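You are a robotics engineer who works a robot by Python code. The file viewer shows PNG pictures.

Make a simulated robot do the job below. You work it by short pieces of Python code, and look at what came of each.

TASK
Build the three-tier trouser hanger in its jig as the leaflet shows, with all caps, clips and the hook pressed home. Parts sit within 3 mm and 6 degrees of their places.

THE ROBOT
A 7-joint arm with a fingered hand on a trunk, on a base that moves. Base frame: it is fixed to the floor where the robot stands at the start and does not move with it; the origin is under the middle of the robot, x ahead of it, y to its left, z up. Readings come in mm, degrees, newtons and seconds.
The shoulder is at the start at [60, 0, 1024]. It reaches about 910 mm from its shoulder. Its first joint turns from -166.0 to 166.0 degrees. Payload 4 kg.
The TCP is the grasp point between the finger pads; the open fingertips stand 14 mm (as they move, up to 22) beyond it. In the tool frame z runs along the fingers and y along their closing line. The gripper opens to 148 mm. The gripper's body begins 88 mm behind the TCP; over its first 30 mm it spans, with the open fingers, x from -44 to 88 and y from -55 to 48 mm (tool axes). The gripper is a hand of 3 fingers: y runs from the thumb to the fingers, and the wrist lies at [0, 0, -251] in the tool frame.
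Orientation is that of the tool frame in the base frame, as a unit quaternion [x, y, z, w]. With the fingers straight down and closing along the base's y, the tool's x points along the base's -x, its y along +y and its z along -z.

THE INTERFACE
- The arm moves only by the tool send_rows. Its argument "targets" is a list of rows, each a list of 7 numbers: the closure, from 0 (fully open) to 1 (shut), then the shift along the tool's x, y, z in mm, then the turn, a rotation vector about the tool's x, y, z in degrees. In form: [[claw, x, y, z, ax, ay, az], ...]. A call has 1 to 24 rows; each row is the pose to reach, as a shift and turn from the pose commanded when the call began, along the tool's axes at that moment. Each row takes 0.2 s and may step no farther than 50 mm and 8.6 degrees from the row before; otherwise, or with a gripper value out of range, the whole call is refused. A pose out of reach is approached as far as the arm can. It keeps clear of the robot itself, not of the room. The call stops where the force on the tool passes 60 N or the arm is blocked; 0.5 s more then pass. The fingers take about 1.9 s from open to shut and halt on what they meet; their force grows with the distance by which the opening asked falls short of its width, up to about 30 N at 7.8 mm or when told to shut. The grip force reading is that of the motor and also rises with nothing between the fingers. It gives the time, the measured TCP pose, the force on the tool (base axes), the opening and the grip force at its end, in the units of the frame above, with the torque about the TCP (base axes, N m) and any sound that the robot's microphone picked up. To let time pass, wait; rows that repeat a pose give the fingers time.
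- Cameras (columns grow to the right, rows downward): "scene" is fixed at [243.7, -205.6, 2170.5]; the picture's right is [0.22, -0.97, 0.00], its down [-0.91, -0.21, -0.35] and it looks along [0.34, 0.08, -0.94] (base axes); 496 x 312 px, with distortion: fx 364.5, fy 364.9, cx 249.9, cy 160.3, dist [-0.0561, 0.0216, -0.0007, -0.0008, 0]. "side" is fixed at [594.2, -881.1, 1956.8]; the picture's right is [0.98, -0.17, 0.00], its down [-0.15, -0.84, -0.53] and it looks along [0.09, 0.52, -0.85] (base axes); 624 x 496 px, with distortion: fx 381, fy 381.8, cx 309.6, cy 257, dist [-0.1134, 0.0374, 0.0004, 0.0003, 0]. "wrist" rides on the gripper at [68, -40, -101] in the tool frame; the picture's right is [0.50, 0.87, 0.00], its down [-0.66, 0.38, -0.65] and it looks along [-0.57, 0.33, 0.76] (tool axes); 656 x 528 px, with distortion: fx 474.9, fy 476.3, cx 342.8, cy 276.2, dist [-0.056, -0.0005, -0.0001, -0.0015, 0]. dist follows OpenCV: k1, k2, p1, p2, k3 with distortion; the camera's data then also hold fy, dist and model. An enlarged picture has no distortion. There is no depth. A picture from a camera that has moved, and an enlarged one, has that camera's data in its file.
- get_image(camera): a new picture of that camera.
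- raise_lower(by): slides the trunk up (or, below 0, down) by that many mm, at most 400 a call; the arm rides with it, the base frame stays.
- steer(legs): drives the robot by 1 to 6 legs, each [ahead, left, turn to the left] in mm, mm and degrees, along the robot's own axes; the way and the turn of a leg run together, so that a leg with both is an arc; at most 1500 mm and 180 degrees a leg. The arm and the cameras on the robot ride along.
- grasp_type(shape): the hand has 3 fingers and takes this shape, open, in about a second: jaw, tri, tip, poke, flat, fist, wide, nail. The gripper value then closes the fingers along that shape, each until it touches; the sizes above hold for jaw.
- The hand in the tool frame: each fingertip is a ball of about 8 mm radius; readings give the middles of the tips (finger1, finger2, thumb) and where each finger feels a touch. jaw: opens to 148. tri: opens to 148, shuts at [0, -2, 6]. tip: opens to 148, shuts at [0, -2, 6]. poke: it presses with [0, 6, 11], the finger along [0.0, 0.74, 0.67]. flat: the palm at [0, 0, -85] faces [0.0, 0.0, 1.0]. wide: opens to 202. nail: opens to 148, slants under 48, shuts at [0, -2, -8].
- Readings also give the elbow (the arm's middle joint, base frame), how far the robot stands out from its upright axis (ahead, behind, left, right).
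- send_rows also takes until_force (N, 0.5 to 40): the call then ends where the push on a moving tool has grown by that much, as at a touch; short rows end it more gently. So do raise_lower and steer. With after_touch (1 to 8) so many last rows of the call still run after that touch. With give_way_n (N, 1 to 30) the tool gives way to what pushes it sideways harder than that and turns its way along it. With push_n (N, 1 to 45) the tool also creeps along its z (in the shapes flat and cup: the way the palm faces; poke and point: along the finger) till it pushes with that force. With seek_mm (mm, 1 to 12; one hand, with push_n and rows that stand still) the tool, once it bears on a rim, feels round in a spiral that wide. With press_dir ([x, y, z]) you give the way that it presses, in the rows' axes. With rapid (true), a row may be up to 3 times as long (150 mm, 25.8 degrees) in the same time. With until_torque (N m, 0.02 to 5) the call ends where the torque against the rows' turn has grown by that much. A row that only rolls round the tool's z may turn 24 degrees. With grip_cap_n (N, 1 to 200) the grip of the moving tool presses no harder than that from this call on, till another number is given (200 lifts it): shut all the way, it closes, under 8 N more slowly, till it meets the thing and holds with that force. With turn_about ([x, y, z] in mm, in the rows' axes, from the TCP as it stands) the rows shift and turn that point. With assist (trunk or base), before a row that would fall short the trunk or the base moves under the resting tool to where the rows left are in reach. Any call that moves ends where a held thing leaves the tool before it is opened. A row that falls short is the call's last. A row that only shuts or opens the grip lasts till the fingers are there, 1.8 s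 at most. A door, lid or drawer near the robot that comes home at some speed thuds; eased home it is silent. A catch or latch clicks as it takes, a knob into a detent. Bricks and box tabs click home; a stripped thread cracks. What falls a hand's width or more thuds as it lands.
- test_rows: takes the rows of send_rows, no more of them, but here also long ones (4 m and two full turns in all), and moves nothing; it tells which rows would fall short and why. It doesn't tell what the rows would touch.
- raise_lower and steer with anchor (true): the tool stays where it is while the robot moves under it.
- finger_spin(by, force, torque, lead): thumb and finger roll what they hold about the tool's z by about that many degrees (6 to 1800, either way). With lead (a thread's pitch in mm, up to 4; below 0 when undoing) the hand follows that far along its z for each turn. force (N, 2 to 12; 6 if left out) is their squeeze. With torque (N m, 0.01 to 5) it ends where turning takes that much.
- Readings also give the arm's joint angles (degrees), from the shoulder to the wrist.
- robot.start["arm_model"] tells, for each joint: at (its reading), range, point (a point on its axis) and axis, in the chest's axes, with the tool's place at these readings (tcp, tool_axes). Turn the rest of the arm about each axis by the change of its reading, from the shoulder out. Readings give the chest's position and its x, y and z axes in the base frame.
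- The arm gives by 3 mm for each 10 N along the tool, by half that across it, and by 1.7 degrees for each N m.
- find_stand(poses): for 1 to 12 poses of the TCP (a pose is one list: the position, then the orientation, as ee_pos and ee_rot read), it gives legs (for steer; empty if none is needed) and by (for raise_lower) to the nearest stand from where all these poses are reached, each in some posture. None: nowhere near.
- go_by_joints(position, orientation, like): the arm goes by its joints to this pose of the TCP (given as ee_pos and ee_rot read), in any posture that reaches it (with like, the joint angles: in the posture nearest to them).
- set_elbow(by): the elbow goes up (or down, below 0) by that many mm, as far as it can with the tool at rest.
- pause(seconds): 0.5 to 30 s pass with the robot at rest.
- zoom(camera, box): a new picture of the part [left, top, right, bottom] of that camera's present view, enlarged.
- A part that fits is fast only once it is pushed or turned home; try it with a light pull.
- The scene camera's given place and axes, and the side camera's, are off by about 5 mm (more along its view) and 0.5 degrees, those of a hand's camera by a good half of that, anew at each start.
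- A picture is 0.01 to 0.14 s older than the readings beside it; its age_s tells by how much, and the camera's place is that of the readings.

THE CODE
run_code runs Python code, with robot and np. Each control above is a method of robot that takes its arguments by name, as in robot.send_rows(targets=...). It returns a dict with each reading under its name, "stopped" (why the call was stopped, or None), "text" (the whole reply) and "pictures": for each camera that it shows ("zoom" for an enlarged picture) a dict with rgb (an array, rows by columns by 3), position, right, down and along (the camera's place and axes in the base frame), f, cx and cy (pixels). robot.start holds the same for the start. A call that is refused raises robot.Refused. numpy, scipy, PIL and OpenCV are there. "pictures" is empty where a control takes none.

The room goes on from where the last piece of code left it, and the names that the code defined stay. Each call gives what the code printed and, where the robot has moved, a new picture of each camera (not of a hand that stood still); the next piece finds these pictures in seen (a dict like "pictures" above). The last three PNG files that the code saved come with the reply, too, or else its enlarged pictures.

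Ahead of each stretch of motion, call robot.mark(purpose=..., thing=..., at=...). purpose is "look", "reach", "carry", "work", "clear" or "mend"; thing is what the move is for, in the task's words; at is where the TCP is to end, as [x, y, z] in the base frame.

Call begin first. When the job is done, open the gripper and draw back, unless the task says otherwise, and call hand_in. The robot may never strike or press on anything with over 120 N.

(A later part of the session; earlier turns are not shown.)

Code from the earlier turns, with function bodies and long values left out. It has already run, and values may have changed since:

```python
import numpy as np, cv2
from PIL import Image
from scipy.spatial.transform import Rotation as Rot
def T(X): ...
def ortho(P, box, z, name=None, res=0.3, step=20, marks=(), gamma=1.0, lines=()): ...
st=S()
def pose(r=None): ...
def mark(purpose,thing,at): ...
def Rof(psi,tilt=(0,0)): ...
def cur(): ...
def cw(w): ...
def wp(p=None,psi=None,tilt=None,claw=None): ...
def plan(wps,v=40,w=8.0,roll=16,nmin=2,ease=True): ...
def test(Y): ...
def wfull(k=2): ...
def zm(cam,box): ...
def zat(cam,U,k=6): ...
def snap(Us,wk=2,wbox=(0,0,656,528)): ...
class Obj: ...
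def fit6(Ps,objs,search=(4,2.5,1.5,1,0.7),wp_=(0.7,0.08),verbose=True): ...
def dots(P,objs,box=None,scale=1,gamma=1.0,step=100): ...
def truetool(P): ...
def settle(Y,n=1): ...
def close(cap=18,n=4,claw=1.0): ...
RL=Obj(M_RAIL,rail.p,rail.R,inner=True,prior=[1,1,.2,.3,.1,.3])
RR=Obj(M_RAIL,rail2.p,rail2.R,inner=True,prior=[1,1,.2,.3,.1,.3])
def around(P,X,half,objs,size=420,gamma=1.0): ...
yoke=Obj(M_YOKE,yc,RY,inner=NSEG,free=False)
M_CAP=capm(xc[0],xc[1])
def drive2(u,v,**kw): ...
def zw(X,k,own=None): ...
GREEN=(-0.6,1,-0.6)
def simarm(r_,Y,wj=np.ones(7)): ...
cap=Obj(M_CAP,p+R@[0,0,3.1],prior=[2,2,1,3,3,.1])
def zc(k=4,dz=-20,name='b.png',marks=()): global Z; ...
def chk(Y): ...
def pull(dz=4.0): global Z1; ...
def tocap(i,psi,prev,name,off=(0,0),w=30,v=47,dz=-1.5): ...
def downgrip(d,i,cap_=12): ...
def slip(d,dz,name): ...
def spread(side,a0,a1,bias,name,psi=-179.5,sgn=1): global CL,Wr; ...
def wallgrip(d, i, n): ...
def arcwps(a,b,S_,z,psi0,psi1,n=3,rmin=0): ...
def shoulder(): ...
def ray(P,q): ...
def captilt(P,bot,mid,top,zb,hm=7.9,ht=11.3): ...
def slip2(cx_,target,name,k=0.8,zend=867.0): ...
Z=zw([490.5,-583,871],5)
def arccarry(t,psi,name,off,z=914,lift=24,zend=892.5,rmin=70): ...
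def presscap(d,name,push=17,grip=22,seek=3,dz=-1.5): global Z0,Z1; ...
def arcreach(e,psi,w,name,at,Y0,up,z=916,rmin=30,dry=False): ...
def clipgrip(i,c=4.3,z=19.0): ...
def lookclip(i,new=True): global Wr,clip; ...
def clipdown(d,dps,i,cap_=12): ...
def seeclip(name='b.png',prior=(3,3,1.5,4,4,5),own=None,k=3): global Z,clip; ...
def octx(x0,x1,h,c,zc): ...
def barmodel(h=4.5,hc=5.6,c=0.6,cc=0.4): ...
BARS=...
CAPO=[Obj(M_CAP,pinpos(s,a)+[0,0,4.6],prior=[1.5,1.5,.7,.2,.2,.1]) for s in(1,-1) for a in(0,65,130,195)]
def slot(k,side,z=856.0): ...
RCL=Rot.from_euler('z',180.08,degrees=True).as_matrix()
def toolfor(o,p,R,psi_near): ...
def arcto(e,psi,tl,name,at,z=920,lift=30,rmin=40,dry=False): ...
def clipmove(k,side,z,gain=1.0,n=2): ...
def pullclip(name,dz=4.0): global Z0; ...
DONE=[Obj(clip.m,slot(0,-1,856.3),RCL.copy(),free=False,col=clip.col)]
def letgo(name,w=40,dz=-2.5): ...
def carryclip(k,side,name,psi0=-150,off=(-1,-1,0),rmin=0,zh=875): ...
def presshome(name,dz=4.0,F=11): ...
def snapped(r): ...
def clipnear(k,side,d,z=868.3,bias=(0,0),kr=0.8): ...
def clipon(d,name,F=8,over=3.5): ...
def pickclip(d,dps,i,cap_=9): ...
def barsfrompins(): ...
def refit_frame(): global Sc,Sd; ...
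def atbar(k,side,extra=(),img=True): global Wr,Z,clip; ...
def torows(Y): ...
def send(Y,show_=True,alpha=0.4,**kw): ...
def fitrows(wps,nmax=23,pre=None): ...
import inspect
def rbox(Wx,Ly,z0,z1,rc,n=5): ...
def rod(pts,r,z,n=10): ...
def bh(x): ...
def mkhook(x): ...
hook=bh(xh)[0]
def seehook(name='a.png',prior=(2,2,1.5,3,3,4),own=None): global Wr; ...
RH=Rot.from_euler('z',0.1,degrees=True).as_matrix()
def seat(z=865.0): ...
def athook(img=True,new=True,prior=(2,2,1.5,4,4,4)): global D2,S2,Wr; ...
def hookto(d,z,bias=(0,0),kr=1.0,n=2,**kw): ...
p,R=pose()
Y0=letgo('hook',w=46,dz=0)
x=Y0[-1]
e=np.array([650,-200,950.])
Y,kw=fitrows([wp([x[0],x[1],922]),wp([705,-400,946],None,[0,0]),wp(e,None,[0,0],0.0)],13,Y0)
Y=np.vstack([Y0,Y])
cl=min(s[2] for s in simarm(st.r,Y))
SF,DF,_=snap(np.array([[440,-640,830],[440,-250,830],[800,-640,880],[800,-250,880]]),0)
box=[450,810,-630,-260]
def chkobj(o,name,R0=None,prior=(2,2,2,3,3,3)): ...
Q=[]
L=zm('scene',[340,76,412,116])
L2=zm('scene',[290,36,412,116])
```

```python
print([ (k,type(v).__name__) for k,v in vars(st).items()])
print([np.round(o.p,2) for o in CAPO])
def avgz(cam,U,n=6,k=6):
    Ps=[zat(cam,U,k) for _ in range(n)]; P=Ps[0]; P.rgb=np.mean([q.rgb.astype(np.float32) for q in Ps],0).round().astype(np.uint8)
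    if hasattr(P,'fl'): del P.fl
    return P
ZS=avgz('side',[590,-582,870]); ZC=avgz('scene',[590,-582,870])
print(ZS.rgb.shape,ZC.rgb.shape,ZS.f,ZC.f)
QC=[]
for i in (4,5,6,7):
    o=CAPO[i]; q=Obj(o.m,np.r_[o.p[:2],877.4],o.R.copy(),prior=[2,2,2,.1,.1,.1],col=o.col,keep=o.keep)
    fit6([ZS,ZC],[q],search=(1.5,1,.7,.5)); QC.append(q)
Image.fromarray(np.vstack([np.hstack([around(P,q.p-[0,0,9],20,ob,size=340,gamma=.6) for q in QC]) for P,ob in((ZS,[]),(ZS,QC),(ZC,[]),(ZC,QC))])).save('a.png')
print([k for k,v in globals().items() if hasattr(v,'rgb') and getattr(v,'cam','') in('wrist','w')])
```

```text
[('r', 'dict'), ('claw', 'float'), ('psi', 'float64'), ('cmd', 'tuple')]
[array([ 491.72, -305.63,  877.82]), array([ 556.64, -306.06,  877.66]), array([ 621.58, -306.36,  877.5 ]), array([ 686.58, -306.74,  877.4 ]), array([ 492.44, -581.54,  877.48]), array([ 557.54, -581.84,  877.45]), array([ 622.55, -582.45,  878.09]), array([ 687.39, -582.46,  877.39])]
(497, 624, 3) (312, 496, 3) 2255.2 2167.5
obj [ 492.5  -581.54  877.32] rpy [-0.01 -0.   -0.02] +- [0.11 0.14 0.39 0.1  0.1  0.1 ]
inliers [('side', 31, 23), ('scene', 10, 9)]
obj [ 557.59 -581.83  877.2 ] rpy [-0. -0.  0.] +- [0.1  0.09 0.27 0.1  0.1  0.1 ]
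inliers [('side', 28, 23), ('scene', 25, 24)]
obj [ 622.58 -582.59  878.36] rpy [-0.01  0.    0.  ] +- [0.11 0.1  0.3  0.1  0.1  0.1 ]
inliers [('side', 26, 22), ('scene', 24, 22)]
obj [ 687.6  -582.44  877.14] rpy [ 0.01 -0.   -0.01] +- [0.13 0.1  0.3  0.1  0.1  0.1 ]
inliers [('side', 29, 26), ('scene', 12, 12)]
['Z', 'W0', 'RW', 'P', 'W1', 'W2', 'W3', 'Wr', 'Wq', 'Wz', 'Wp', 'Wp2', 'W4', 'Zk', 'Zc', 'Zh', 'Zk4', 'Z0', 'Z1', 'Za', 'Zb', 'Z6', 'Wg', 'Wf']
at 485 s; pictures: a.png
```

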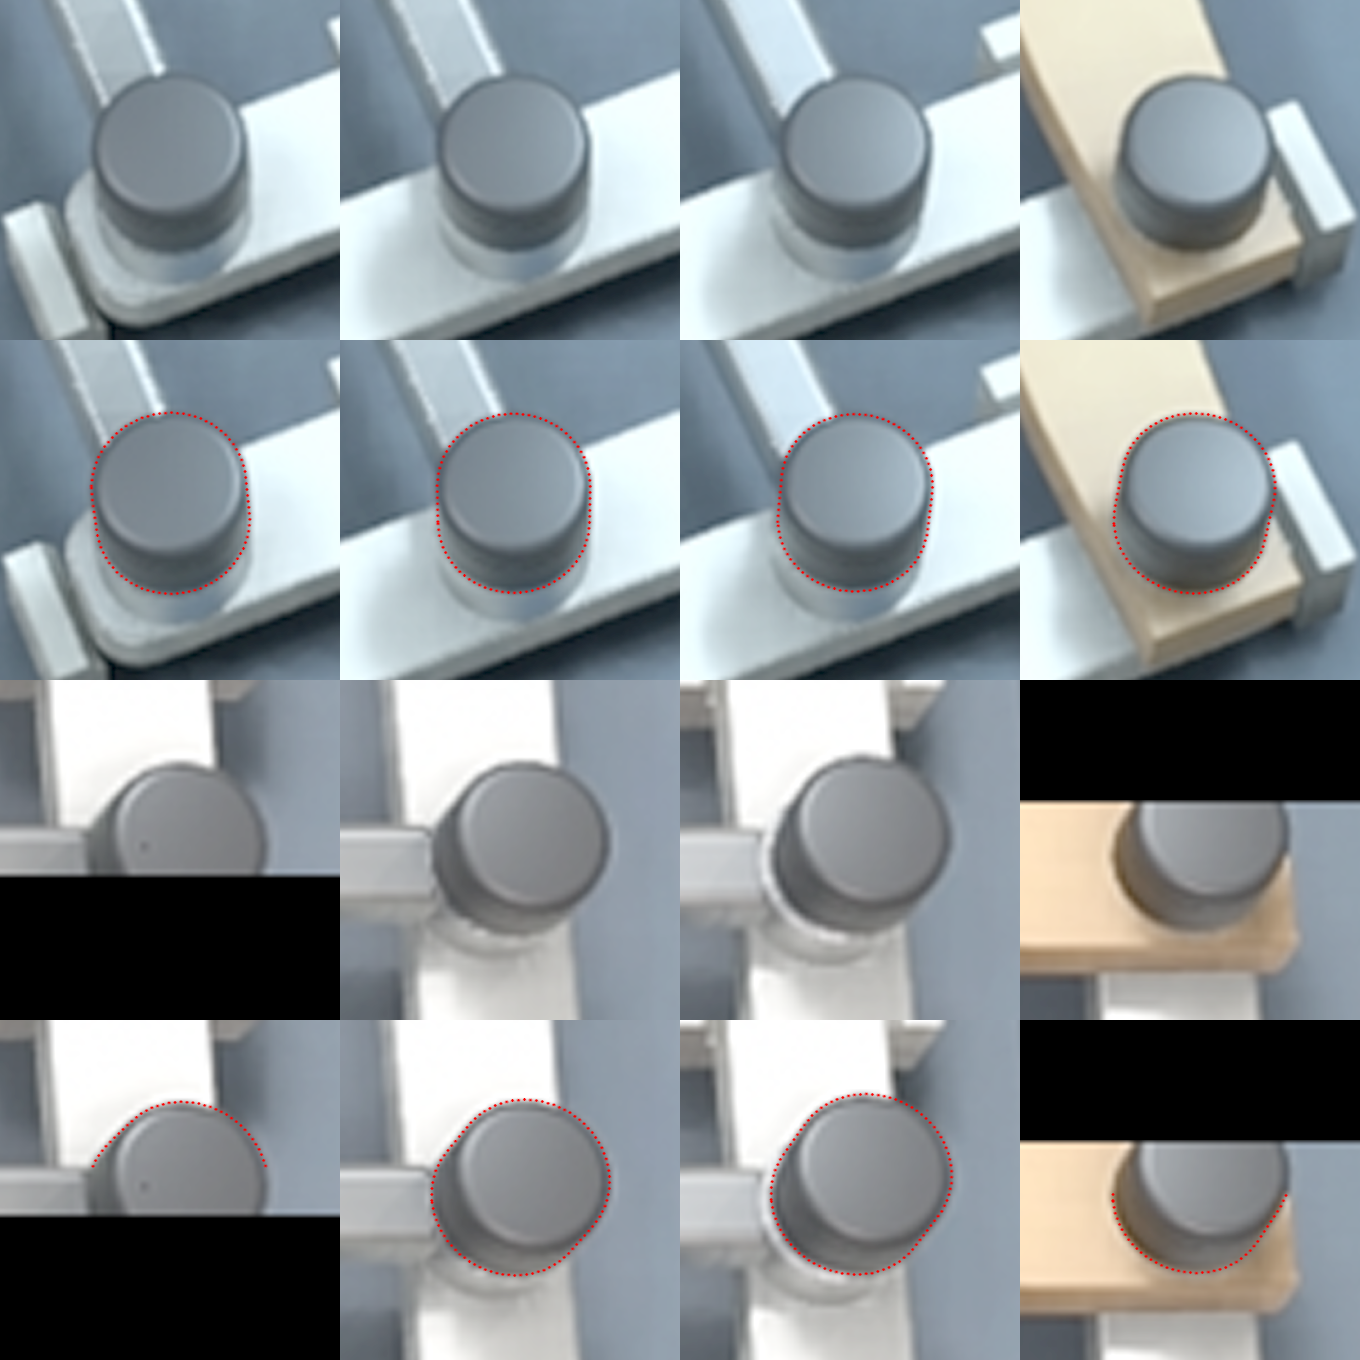

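```python
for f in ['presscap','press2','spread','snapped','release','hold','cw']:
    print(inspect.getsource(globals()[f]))
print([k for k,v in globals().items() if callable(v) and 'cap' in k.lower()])
Wr=wfull(2); fit6([Wr],[yoke,RL]+BARS+CAPO[:4]+DONE,search=(4,3,2,1.5,1,.7),wp_=(3,.1),verbose=False); Wr.cam='w'
QL=[]
for i in range(4):
    o=CAPO[i]; q=Obj(o.m,o.p.copy(),o.R.copy(),prior=[2,2,2,.1,.1,.1],col=o.col,keep=o.keep); fit6([Wr,SF,DF],[q],search=(1.5,1,.7,.5)); QL.append(q)
Wr.cam='wrist'
ZL=avgz('side',[590,-306,870])
Image.fromarray(np.vstack([np.hstack([around(P,q.p-[0,0,9],20,[],size=340,gamma=.6) for q in QL]) for P in(Wr,ZL,SF)])).save('a.png')
for k in ['W0','RW','W1','W2','W3','Wq','Wz','Wp','Wp2','W4','Zk','Zc','Zh','Zk4','Za','Zb','Z6']: print(k,np.round(T(globals()[k].pos)),globals()[k].rgb.shape)
```

```text
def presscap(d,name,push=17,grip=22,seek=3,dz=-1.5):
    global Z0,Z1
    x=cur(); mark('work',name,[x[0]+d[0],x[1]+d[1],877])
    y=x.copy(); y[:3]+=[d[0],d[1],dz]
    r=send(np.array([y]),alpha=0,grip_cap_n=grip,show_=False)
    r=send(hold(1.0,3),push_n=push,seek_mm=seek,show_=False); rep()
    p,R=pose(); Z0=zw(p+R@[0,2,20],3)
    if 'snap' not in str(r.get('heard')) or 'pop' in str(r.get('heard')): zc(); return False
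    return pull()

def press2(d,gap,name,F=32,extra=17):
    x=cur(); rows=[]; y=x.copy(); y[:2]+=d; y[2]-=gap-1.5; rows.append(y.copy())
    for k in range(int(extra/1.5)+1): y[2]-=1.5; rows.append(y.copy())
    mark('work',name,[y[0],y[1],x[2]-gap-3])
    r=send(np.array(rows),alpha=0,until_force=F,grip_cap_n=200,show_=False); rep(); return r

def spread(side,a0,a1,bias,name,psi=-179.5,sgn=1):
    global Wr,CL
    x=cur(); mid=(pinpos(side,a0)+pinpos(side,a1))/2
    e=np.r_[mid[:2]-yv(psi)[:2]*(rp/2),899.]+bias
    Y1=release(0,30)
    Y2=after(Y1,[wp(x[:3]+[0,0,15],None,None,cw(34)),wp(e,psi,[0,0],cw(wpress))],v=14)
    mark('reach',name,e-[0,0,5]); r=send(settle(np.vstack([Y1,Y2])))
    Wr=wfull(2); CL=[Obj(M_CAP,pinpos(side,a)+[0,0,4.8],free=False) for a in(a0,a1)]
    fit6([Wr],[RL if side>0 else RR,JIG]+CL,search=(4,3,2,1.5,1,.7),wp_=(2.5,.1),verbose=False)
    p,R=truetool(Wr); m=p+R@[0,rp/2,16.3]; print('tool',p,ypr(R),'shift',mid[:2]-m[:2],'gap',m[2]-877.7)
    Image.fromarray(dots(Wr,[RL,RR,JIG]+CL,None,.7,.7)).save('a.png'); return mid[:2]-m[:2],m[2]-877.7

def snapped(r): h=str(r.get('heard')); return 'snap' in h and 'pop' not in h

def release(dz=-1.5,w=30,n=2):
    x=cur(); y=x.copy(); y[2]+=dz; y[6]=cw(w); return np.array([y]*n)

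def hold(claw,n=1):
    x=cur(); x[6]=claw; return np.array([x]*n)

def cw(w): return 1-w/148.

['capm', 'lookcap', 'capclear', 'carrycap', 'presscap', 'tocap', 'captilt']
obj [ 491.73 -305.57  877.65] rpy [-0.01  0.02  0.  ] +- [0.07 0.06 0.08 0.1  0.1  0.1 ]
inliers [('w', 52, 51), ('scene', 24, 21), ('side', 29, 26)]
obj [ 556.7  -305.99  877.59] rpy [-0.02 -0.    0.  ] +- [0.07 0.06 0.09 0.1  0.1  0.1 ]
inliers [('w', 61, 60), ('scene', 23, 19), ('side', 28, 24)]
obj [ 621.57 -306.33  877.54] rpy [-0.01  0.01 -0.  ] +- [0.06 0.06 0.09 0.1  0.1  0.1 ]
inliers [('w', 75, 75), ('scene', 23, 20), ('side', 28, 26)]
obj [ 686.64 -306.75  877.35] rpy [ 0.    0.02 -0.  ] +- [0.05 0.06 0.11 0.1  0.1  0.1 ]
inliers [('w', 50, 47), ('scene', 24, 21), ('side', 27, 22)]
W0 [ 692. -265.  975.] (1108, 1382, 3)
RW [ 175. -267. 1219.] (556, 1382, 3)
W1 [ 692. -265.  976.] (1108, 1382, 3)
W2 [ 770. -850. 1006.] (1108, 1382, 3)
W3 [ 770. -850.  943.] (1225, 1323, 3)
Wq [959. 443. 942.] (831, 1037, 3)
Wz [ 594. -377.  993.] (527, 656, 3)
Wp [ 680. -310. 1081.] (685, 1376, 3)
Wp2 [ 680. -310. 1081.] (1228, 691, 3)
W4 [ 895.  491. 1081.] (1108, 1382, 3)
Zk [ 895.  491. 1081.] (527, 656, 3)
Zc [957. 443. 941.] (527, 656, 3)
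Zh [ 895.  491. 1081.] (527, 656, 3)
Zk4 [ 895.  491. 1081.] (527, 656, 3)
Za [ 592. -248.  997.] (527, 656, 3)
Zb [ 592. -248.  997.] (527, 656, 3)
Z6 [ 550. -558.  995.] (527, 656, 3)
at 485 s; pictures: a.png
```

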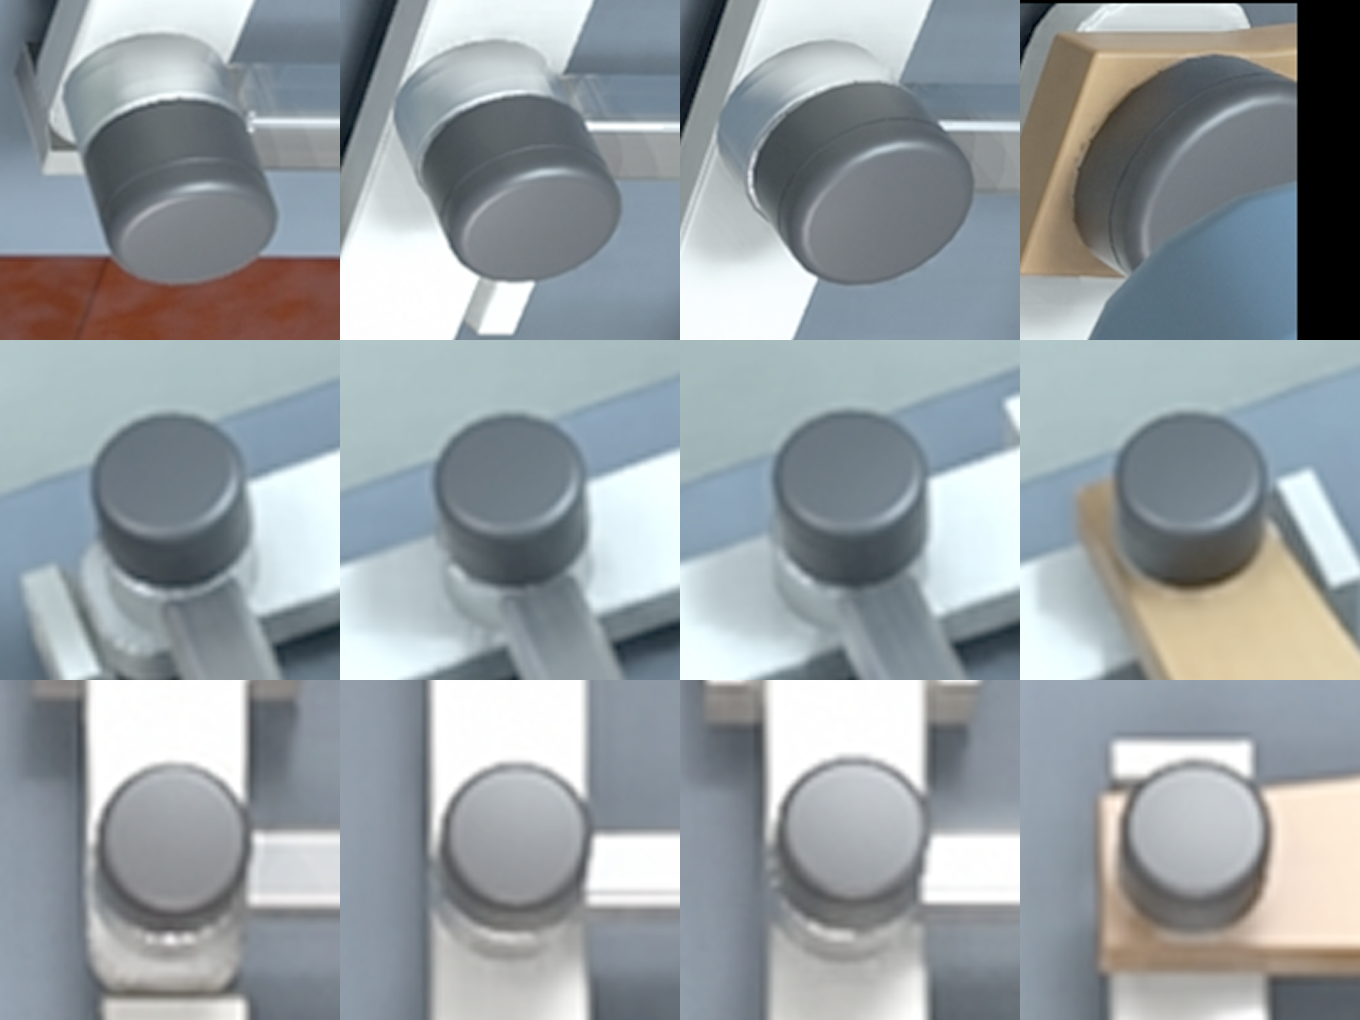

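```python
C6=QC[2].p.copy(); g6=C6+[0,0,5.3]
mark('mend','cap on the far bar, right end',g6)
drive2(343,-28)
x=cur(); e=g6+[-2,0,20]
Y,kw=fitrows([wp([640,-450,935],None,None,cw(60)),wp([e[0]+2,e[1]+12,920],None,None,cw(42)),wp(e,-210,[0,0],cw(38))],14); Y=settle(Y); chk(Y); print(kw); test(Y); print(np.round(Y,1))
```

```text
leg [ -0.78 -82.11   0.9 ]
t 486.1 pos [ 648.57 -274.71  951.  ] yaw/lean [152.01  -0.04  -0.11] F [0.41 0.01 0.  ] Tq [ 0.    0.   -0.02] w 148.0 g 0.1 stop None
   tips [[70.4, 39.9, 5.8], [-71.0, 41.1, 5.8], [-0.3, -80.9, 5.9]] elbow [ 718.94   38.9  1227.2 ] q [-18.5, 72.9, -95.5, 127.1, 73.0, 83.8, 9.6] chest [ 342.88  -25.51 1122.4 ]
base at [341.41 -21.59   0.  ] 0.20000000000000107 swivel/clear (np.float64(77.26595740657581), np.float64(64.16002357092657))
rows 14 end q [ 37.79  81.39 -81.56  63.79  78.54  86.35  19.46] j7 range 7.381212361766753 19.46091869189976 min clear 45.798501031893025 min swivel 76.50106194655326
{}
every row is in reach
fingertips at the last pose, as now bent (base frame): [[790.0, -494.0, 898.0], [654.0, -452.0, 898.0], [759.0, -355.0, 898.0]]
[[ 648.5 -286.   950.2 -208.    -0.1    0.     0.1]
 [ 648.3 -298.7  949.3 -208.    -0.1    0.     0.1]
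 [ 647.9 -313.8  948.1 -208.    -0.1    0.     0.2]
 [ 647.3 -332.1  946.6 -208.    -0.1    0.     0.3]
 [ 646.2 -354.5  944.6 -208.    -0.1    0.     0.4]
 [ 644.6 -382.3  941.9 -208.    -0.1    0.     0.4]
 [ 642.4 -417.1  938.4 -208.    -0.1    0.     0.5]
 [ 639.8 -452.8  934.7 -208.    -0.1    0.     0.6]
 [ 636.  -486.3  932.  -208.    -0.1    0.     0.6]
 [ 631.5 -516.8  929.5 -208.    -0.1    0.     0.7]
 [ 627.1 -543.9  926.4 -208.    -0.1    0.     0.7]
 [ 623.  -568.   921.  -208.    -0.1    0.     0.7]
 [ 620.6 -582.6  903.7 -210.     0.     0.     0.7]
 [ 620.6 -582.6  903.7 -210.     0.     0.     0.7]]
at 486 s; pictures: scene, wrist, side
```

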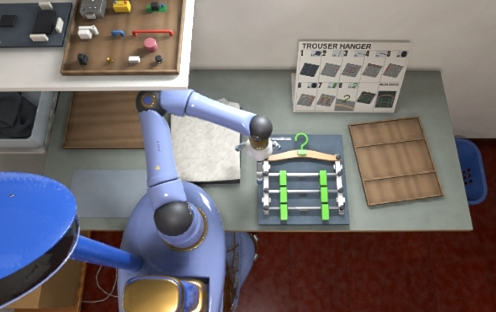

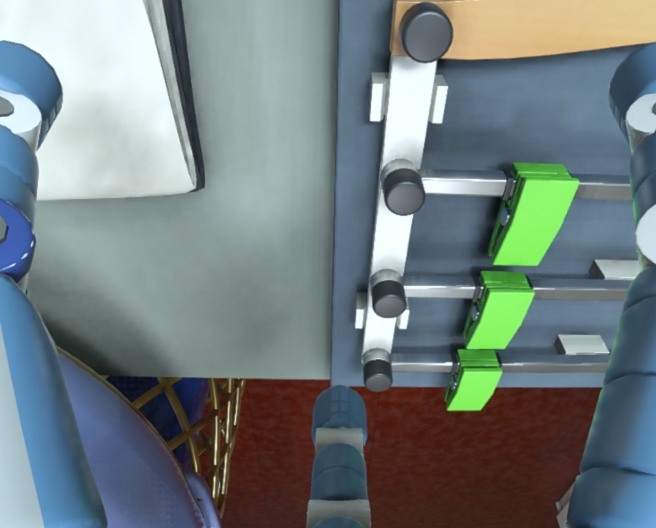

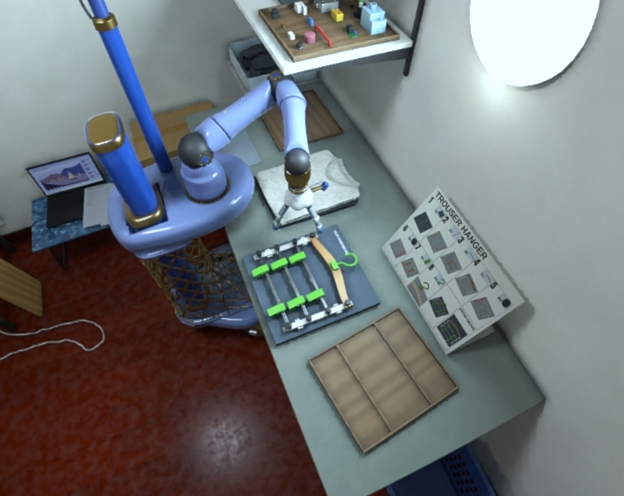

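```python
Y,kw=fitrows([wp([645,-330,930],None,None,cw(110)),wp([638,-450,920],None,None,cw(60)),wp([e[0]+2,e[1]+14,914],None,None,cw(40)),wp(e,-210,[0,0],cw(36))],13); Y=settle(Y); chk(Y); print(kw)
cl=min(s[2] for s in simarm(st.r,Y))
if cl>45:
    r=send(Y,**kw)
    def atcap6(img=True):
        global Wr,cap
        Wr=wfull(2); O=[yoke,RR]+BARS+[CAPO[i] for i in(4,5,7)]+DONE
        fit6([Wr],O,search=(5,4,3,2,1.5,1,.7),wp_=(3,.1),verbose=False); Wr.cam='w'
        S3,D3=zat('scene',[610,-582,870]),zat('side',[610,-582,870])
        cap=Obj(M_CAP,C6.copy(),prior=[1,1,1.5,2,2,.1],col=CAPO[6].col); fit6([Wr],[cap],search=(2,1.5,1,.7,.5)); Wr.cam='wrist'
        p,R=truetool(Wr); print('tool',p,'cap-tool',cap.p-p)
        if img:
            Image.fromarray(dots(Wr,O+[cap],None,.8,.7)).save('a.png'); zc(5,dz=-(p[2]-868))
        return cap.p-p
    d=atcap6()
```

```text
rows 13 end q [ 37.77  81.55 -81.83  63.79  78.8   86.51  19.43] j7 range 6.34802532539875 19.428431736144177 min clear 53.241613455830816 min swivel 76.60907509010751
{}
t 489.2 pos [ 619.85 -585.5   905.6 ] yaw/lean [149.94   0.     0.  ] F [-0.48 -0.3   0.4 ] Tq [ 0.    0.02 -0.02] w 34.8 g 0.1 stop None
   tips [[19.2, 11.1, 4.7], [-19.0, 11.4, 3.9], [0.3, -24.5, 4.8]] elbow [ 645.52 -262.33 1167.9 ] q [38.3, 81.5, -81.8, 63.1, 78.8, 86.6, 19.6] chest [ 342.64  -26.58 1123.1 ]
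    {"joints allow a turn about the tool's z of": [150.0, -240.0]}
   reading-aim [-0.74 -2.9   1.94] [ 0.    0.   -0.06]
obj [ 623.01 -582.49  879.25] rpy [-0.04 -0.5   0.  ] +- [0.45 0.13 0.56 0.97 1.69 0.1 ]
inliers [('w', 100, 89)]
tool [ 621.81 -586.24  905.33] cap-tool [  1.2    3.74 -26.08]
at 489 s; pictures: scene, wrist, side, a.png, b.png
```

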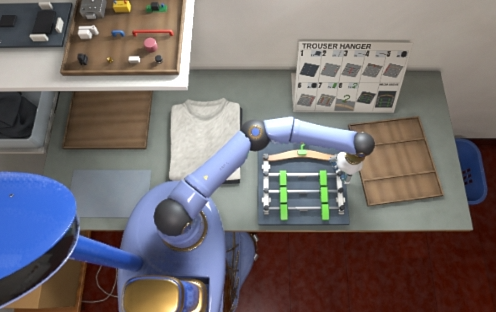

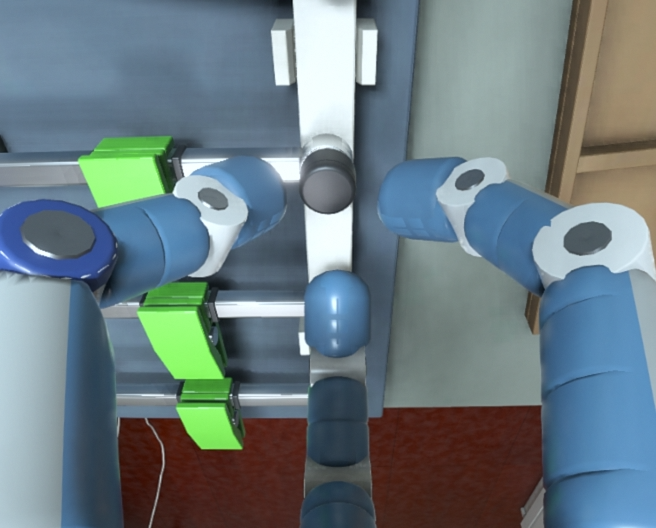

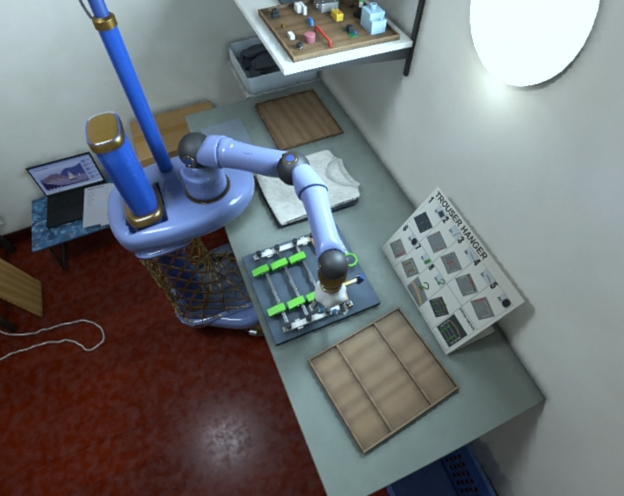

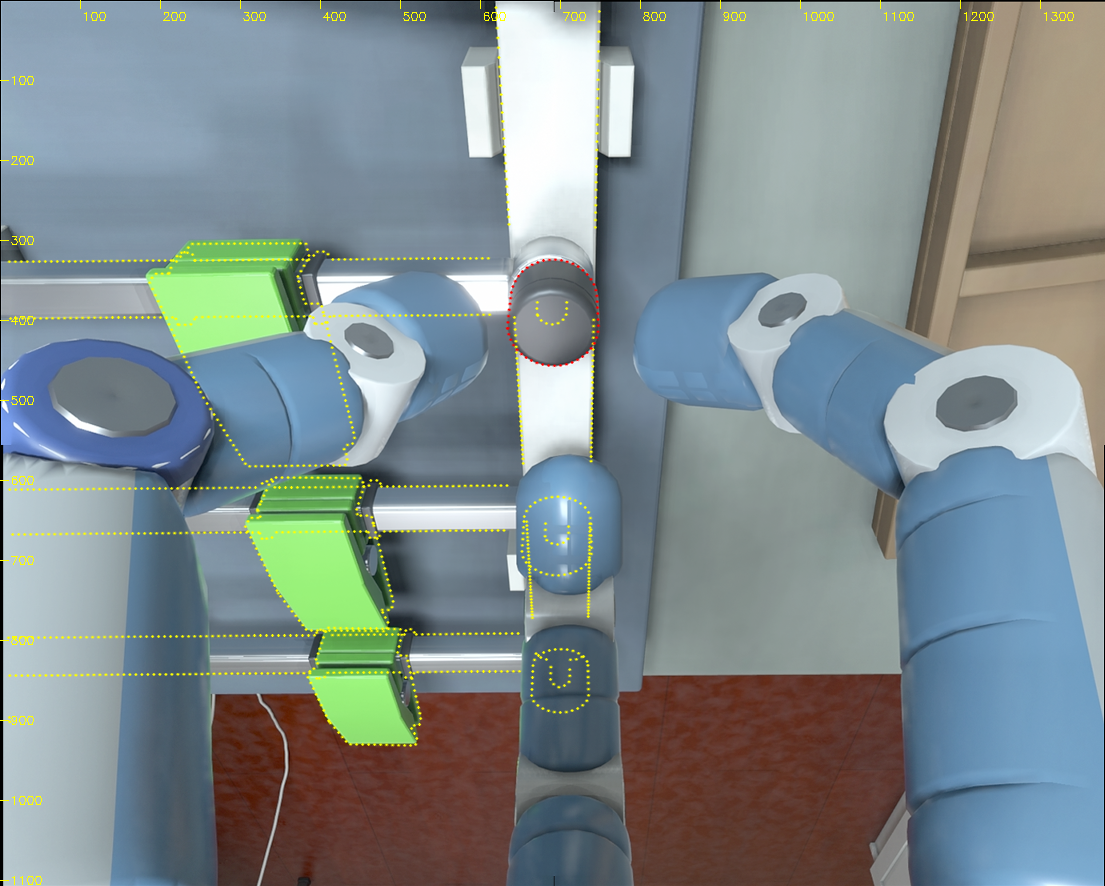

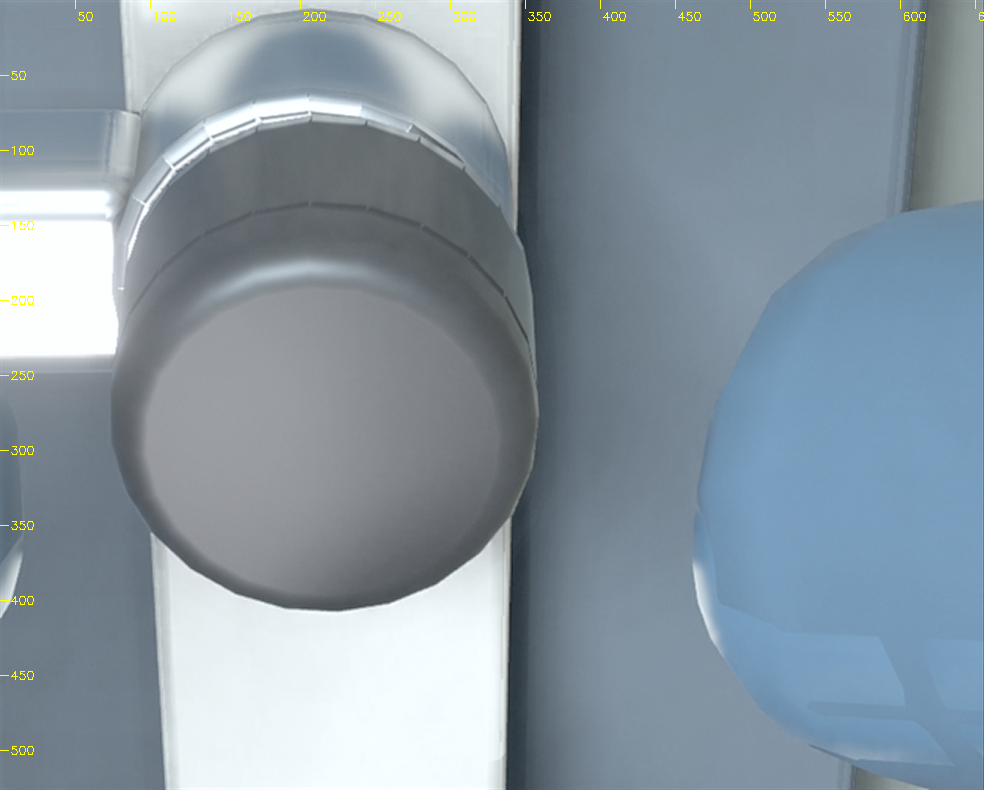

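```python
x=cur(); res=pose()[0]-x[:3]; tgt=x[:3]+np.r_[d[:2]+[-0.75,-1.3],883.2-truetool(Wr)[0][2]]+0.8*res; print(res,tgt)
Y=plan([wp([tgt[0],tgt[1],x[2]-8]),wp(tgt)],v=9)
r=send(Y,alpha=0,until_force=4); d=atcap6(img=False); print('off',d[:2]+[-0.75,-1.3])
if r['stopped'] is None and np.linalg.norm(d[:2]+[-0.75,-1.3])<1.6 and -7.5<d[2]<-2:
    p,R=pose(); st.cmd=(p.copy(),Rof(cur()[3],cur()[4:6])); close(16)
zc(4,dz=-14)
```

```text
[-0.44 -1.74  1.16] [ 620.39 -582.7   883.24]
t 490.5 pos [ 620.9  -584.91  883.2 ] yaw/lean [149.94  -0.04  -0.11] F [-0.16 -0.27 -0.2 ] Tq [-0.01  0.04  0.  ] w 35.1 g 0.1 stop None
   tips [[22.9, 12.5, 5.9], [-22.5, 13.0, 5.9], [-0.2, -26.3, 6.2]] elbow [ 644.7  -259.59 1157.5 ] q [38.0, 83.0, -80.3, 63.9, 79.4, 84.3, 19.3] chest [ 342.59  -26.36 1123.1 ]
    {"joints allow a turn about the tool's z of": [150.0, -190.0]}
   reading-aim [ 0.51 -2.21 -0.04] [-0.11  0.04 -0.04]
obj [ 622.55 -582.41  879.54] rpy [-0.07 -0.21  0.  ] +- [0.39 0.12 0.43 0.95 1.73 0.1 ]
inliers [('w', 111, 96)]
tool [ 622.44 -584.5   883.55] cap-tool [ 0.11  2.08 -4.01]
off [-0.64  0.78]
t 492.5 pos [ 621.16 -584.66  882.9 ] yaw/lean [149.94   0.11  -0.04] F [0.52 1.83 0.  ] Tq [ 0.07 -0.03  0.  ] w 13.0 g 16.3 stop None
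   tips [[11.6, 7.5, 5.3], [-11.8, 7.0, 6.1], [0.0, -13.9, 4.8]] elbow [ 644.7  -259.59 1157.5 ] q [38.0, 83.0, -80.2, 63.8, 79.4, 84.4, 19.4] chest [ 342.68  -26.38 1123.1 ]
    {'mean force': [0.22, 0.38, 0.15], 'touch': [[7.0, 3.5, 4.1], [-8.5, 3.8, 5.9], [-0.1, -9.8, 6.8]], "joints allow a turn about the tool's z of": [150.0, -190.0]}
at 493 s; pictures: scene, wrist, side, b.png
```

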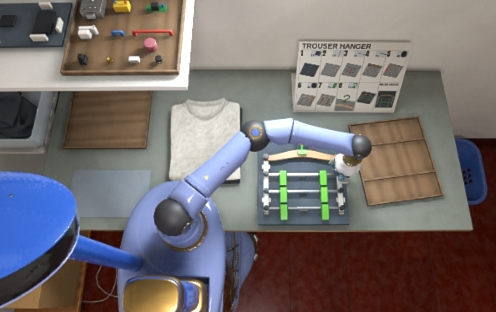

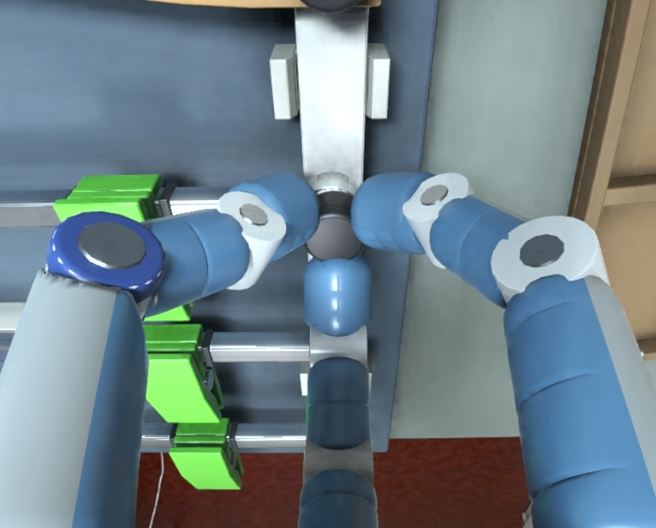

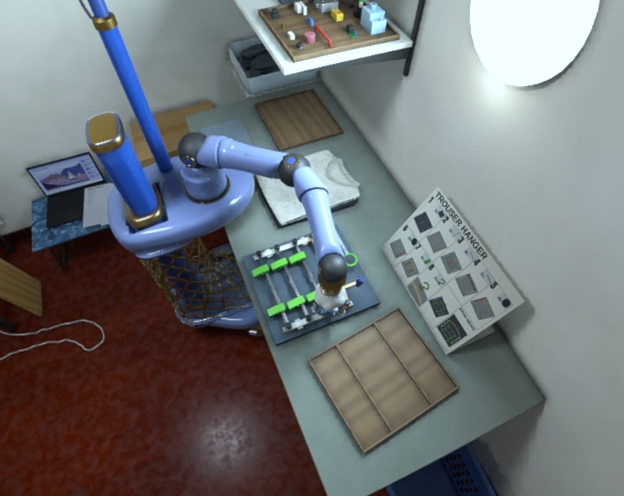

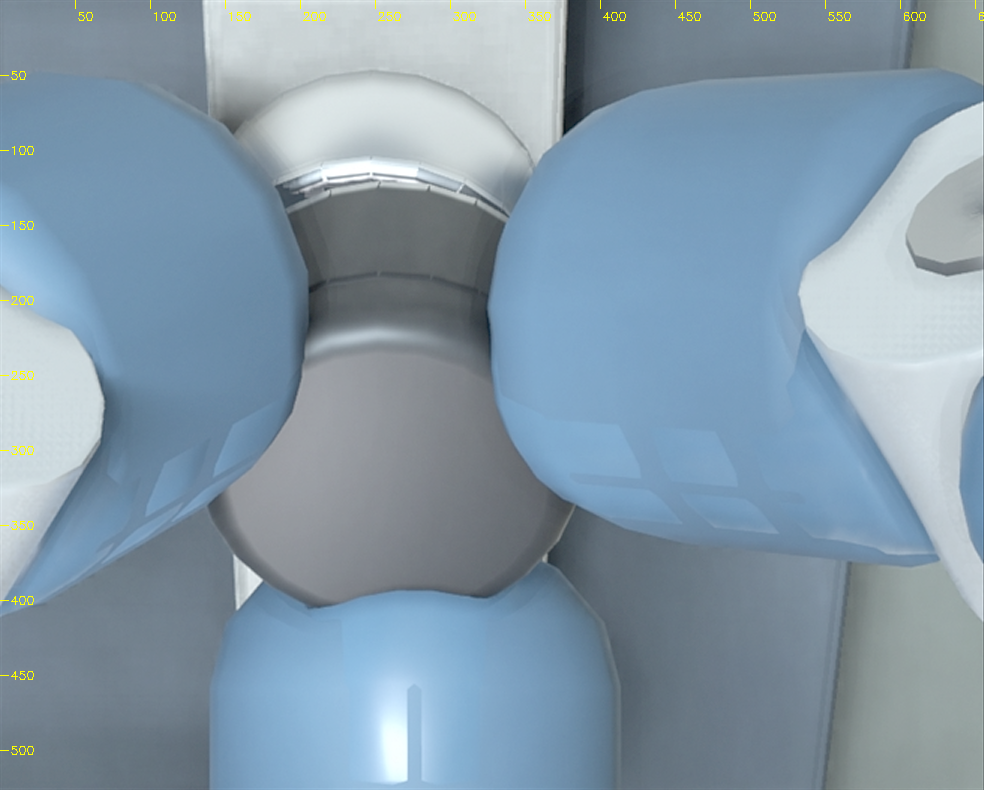

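```python
Zpre=Z
r=presshome('cap on the far bar, right end',dz=7.8,F=17); print(r.get('heard'))
zc(4,dz=-14)
```

```text
t 494.0 pos [ 620.73 -584.77  880.  ] yaw/lean [149.92   0.17  -0.19] F [ 1.35  0.52 10.3 ] Tq [-0.01 -0.04 -0.01] w 13.8 g 16.4 stop None
   tips [[10.6, 5.9, 5.2], [-11.8, 7.0, 6.1], [0.0, -13.9, 4.8]] elbow [ 646.02 -261.93 1156.2 ] q [38.0, 83.2, -79.9, 63.8, 79.5, 83.9, 19.4] chest [ 342.84  -24.78 1123.2 ]
    {'touch': [[6.3, 3.8, 5.7], [-8.2, 3.8, 4.7], [-0.7, -10.0, 4.6]], "joints allow a turn about the tool's z of": [150.0, -190.0]}
   reading-aim [-0.17  0.14  4.6 ] [-0.19 -0.17 -0.06]
None
at 494 s; pictures: scene, wrist, side, b.png
```

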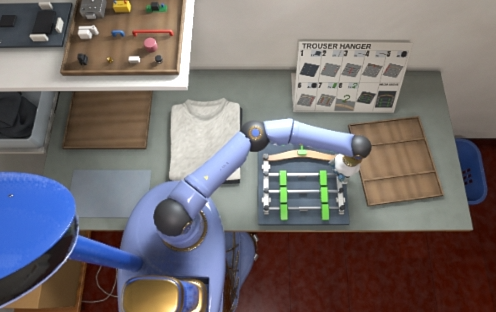

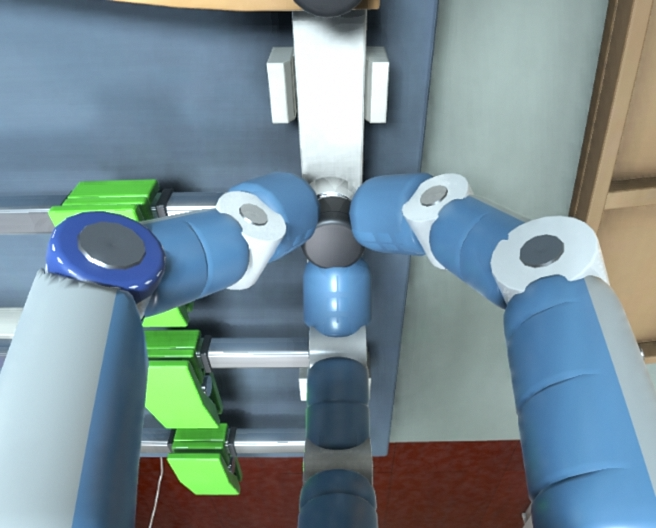

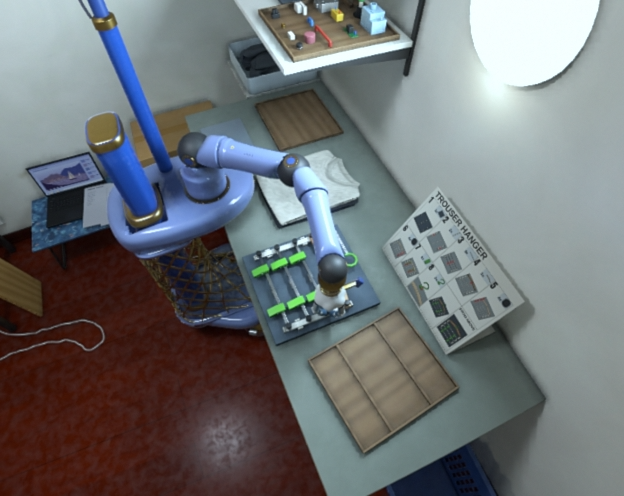

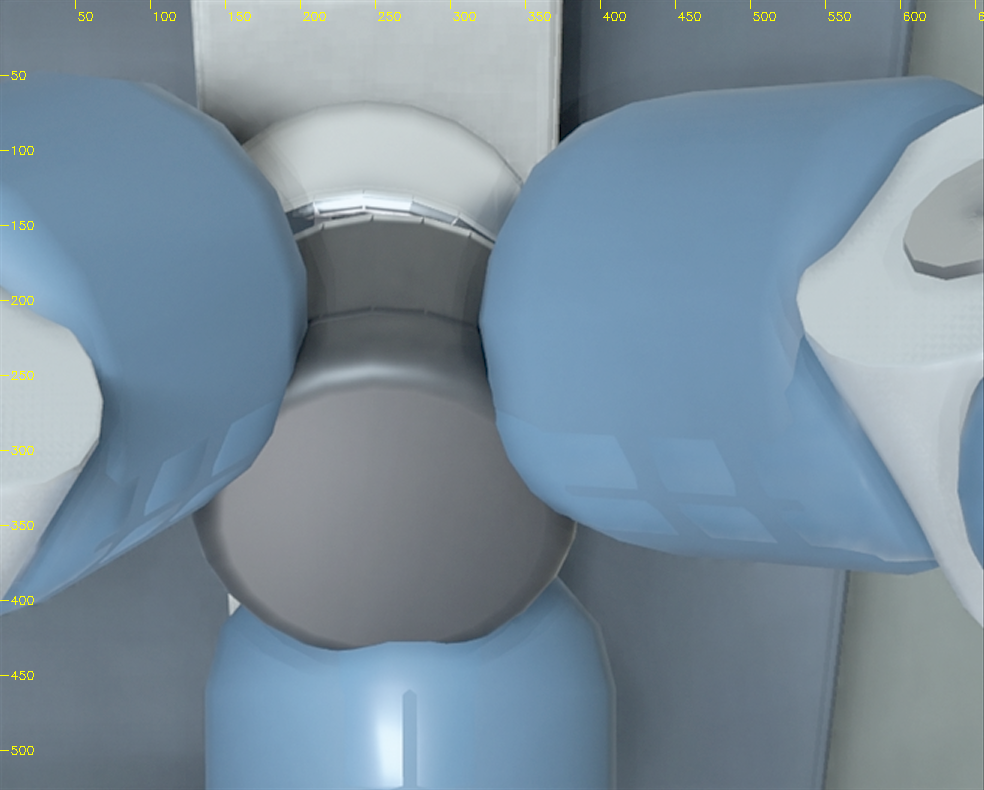

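```python
x=cur(); rows=[x.copy(),x.copy()]
for s in (1.0,2.0,3.0,4.0): q=x.copy(); q[2]-=s; rows.append(q)
r=send(np.array(rows),alpha=0,until_force=12,grip_cap_n=26); print(r.get('heard'))
zc(4,dz=-14)
```

```text
t 495.6 pos [ 622.8  -584.21  878.7 ] yaw/lean [150.05   0.28  -0.23] F [ 3.1   0.12 18.8 ] Tq [ 0.18 -0.04 -0.05] w 14.6 g 25.9 stop None
   tips [[9.7, 6.2, 3.4], [-11.9, 7.1, 5.0], [0.7, -12.2, 4.9]] elbow [ 644.58 -260.58 1157.  ] q [38.1, 83.2, -79.7, 63.6, 79.5, 83.8, 19.5] chest [ 342.83  -24.37 1123.2 ]
    {'touch': [[5.9, 5.1, 3.7], [-7.9, 5.4, 5.3], [-1.7, -10.1, 6.1]], "joints allow a turn about the tool's z of": [150.0, -190.0]}
   reading-aim [1.9 0.7 7.3] [-0.23 -0.28  0.07]
None
at 496 s; pictures: scene, wrist, side, b.png
```

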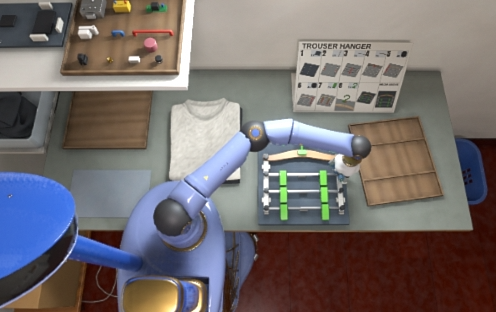

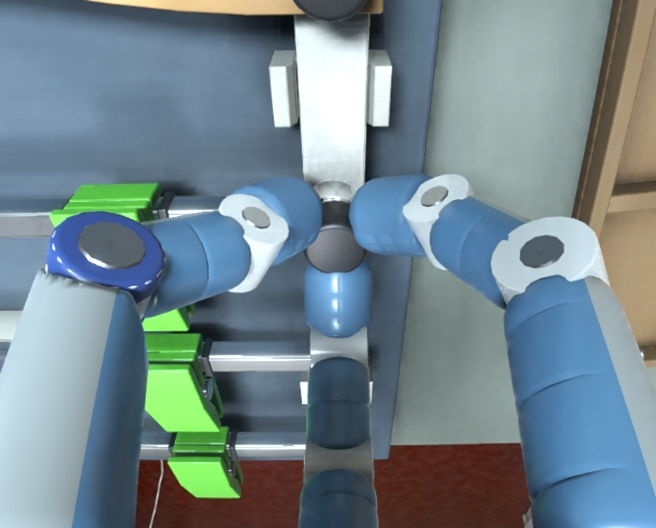

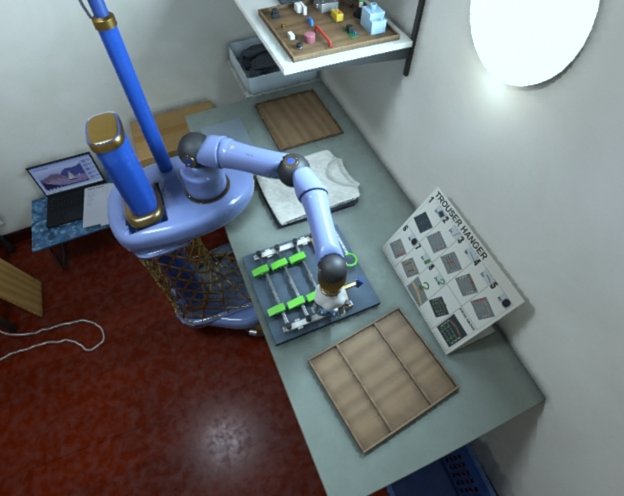

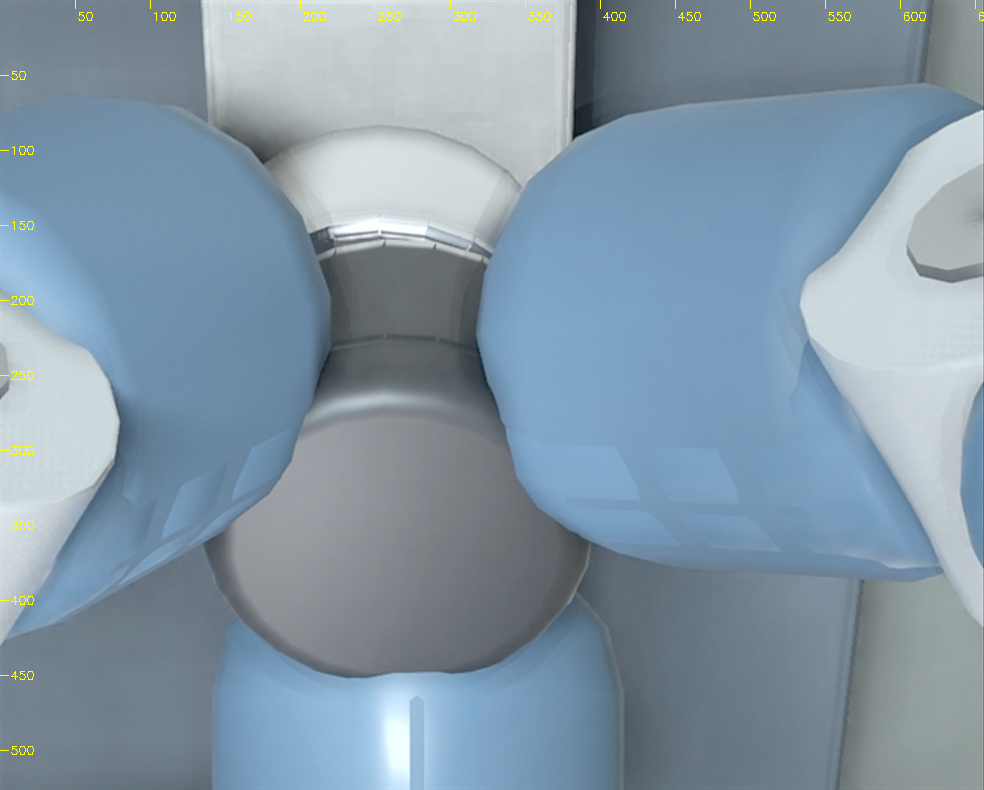

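```python
p,R=pose(); mark('work','cap on the far bar, right end',p+[0,0,3]); Z0=zw(p+R@[0,2,14],4)
x=cur(); rows=[]
for s in (4,8,11.0,11.0): q=x.copy(); q[2]+=s; rows.append(q)
r=send(np.array(rows),alpha=0); print(r.get('heard'))
zc(4,dz=-14)
```

```text
t 496.7 pos [ 621.54 -583.42  880.4 ] yaw/lean [149.92   0.21  -0.08] F [-0.32  0.38 -0.5 ] Tq [ 0.06 -0.02 -0.03] w 14.1 g 25.7 stop None
   tips [[10.8, 6.0, 5.1], [-10.5, 6.8, 5.4], [-0.3, -14.5, 5.5]] elbow [ 642.95 -260.11 1157.9 ] q [37.9, 82.7, -79.6, 63.9, 78.9, 84.0, 19.5] chest [ 343.08  -25.55 1122.8 ]
    {'touch': [[6.8, 4.3, 4.9], [-6.8, 5.5, 6.1], [-0.1, -10.8, 4.7]], "joints allow a turn about the tool's z of": [150.0, -190.0]}
   reading-aim [ 0.64  1.49 -2.  ] [-0.08 -0.21 -0.06]
None
at 497 s; pictures: scene, wrist, side, b.png
```

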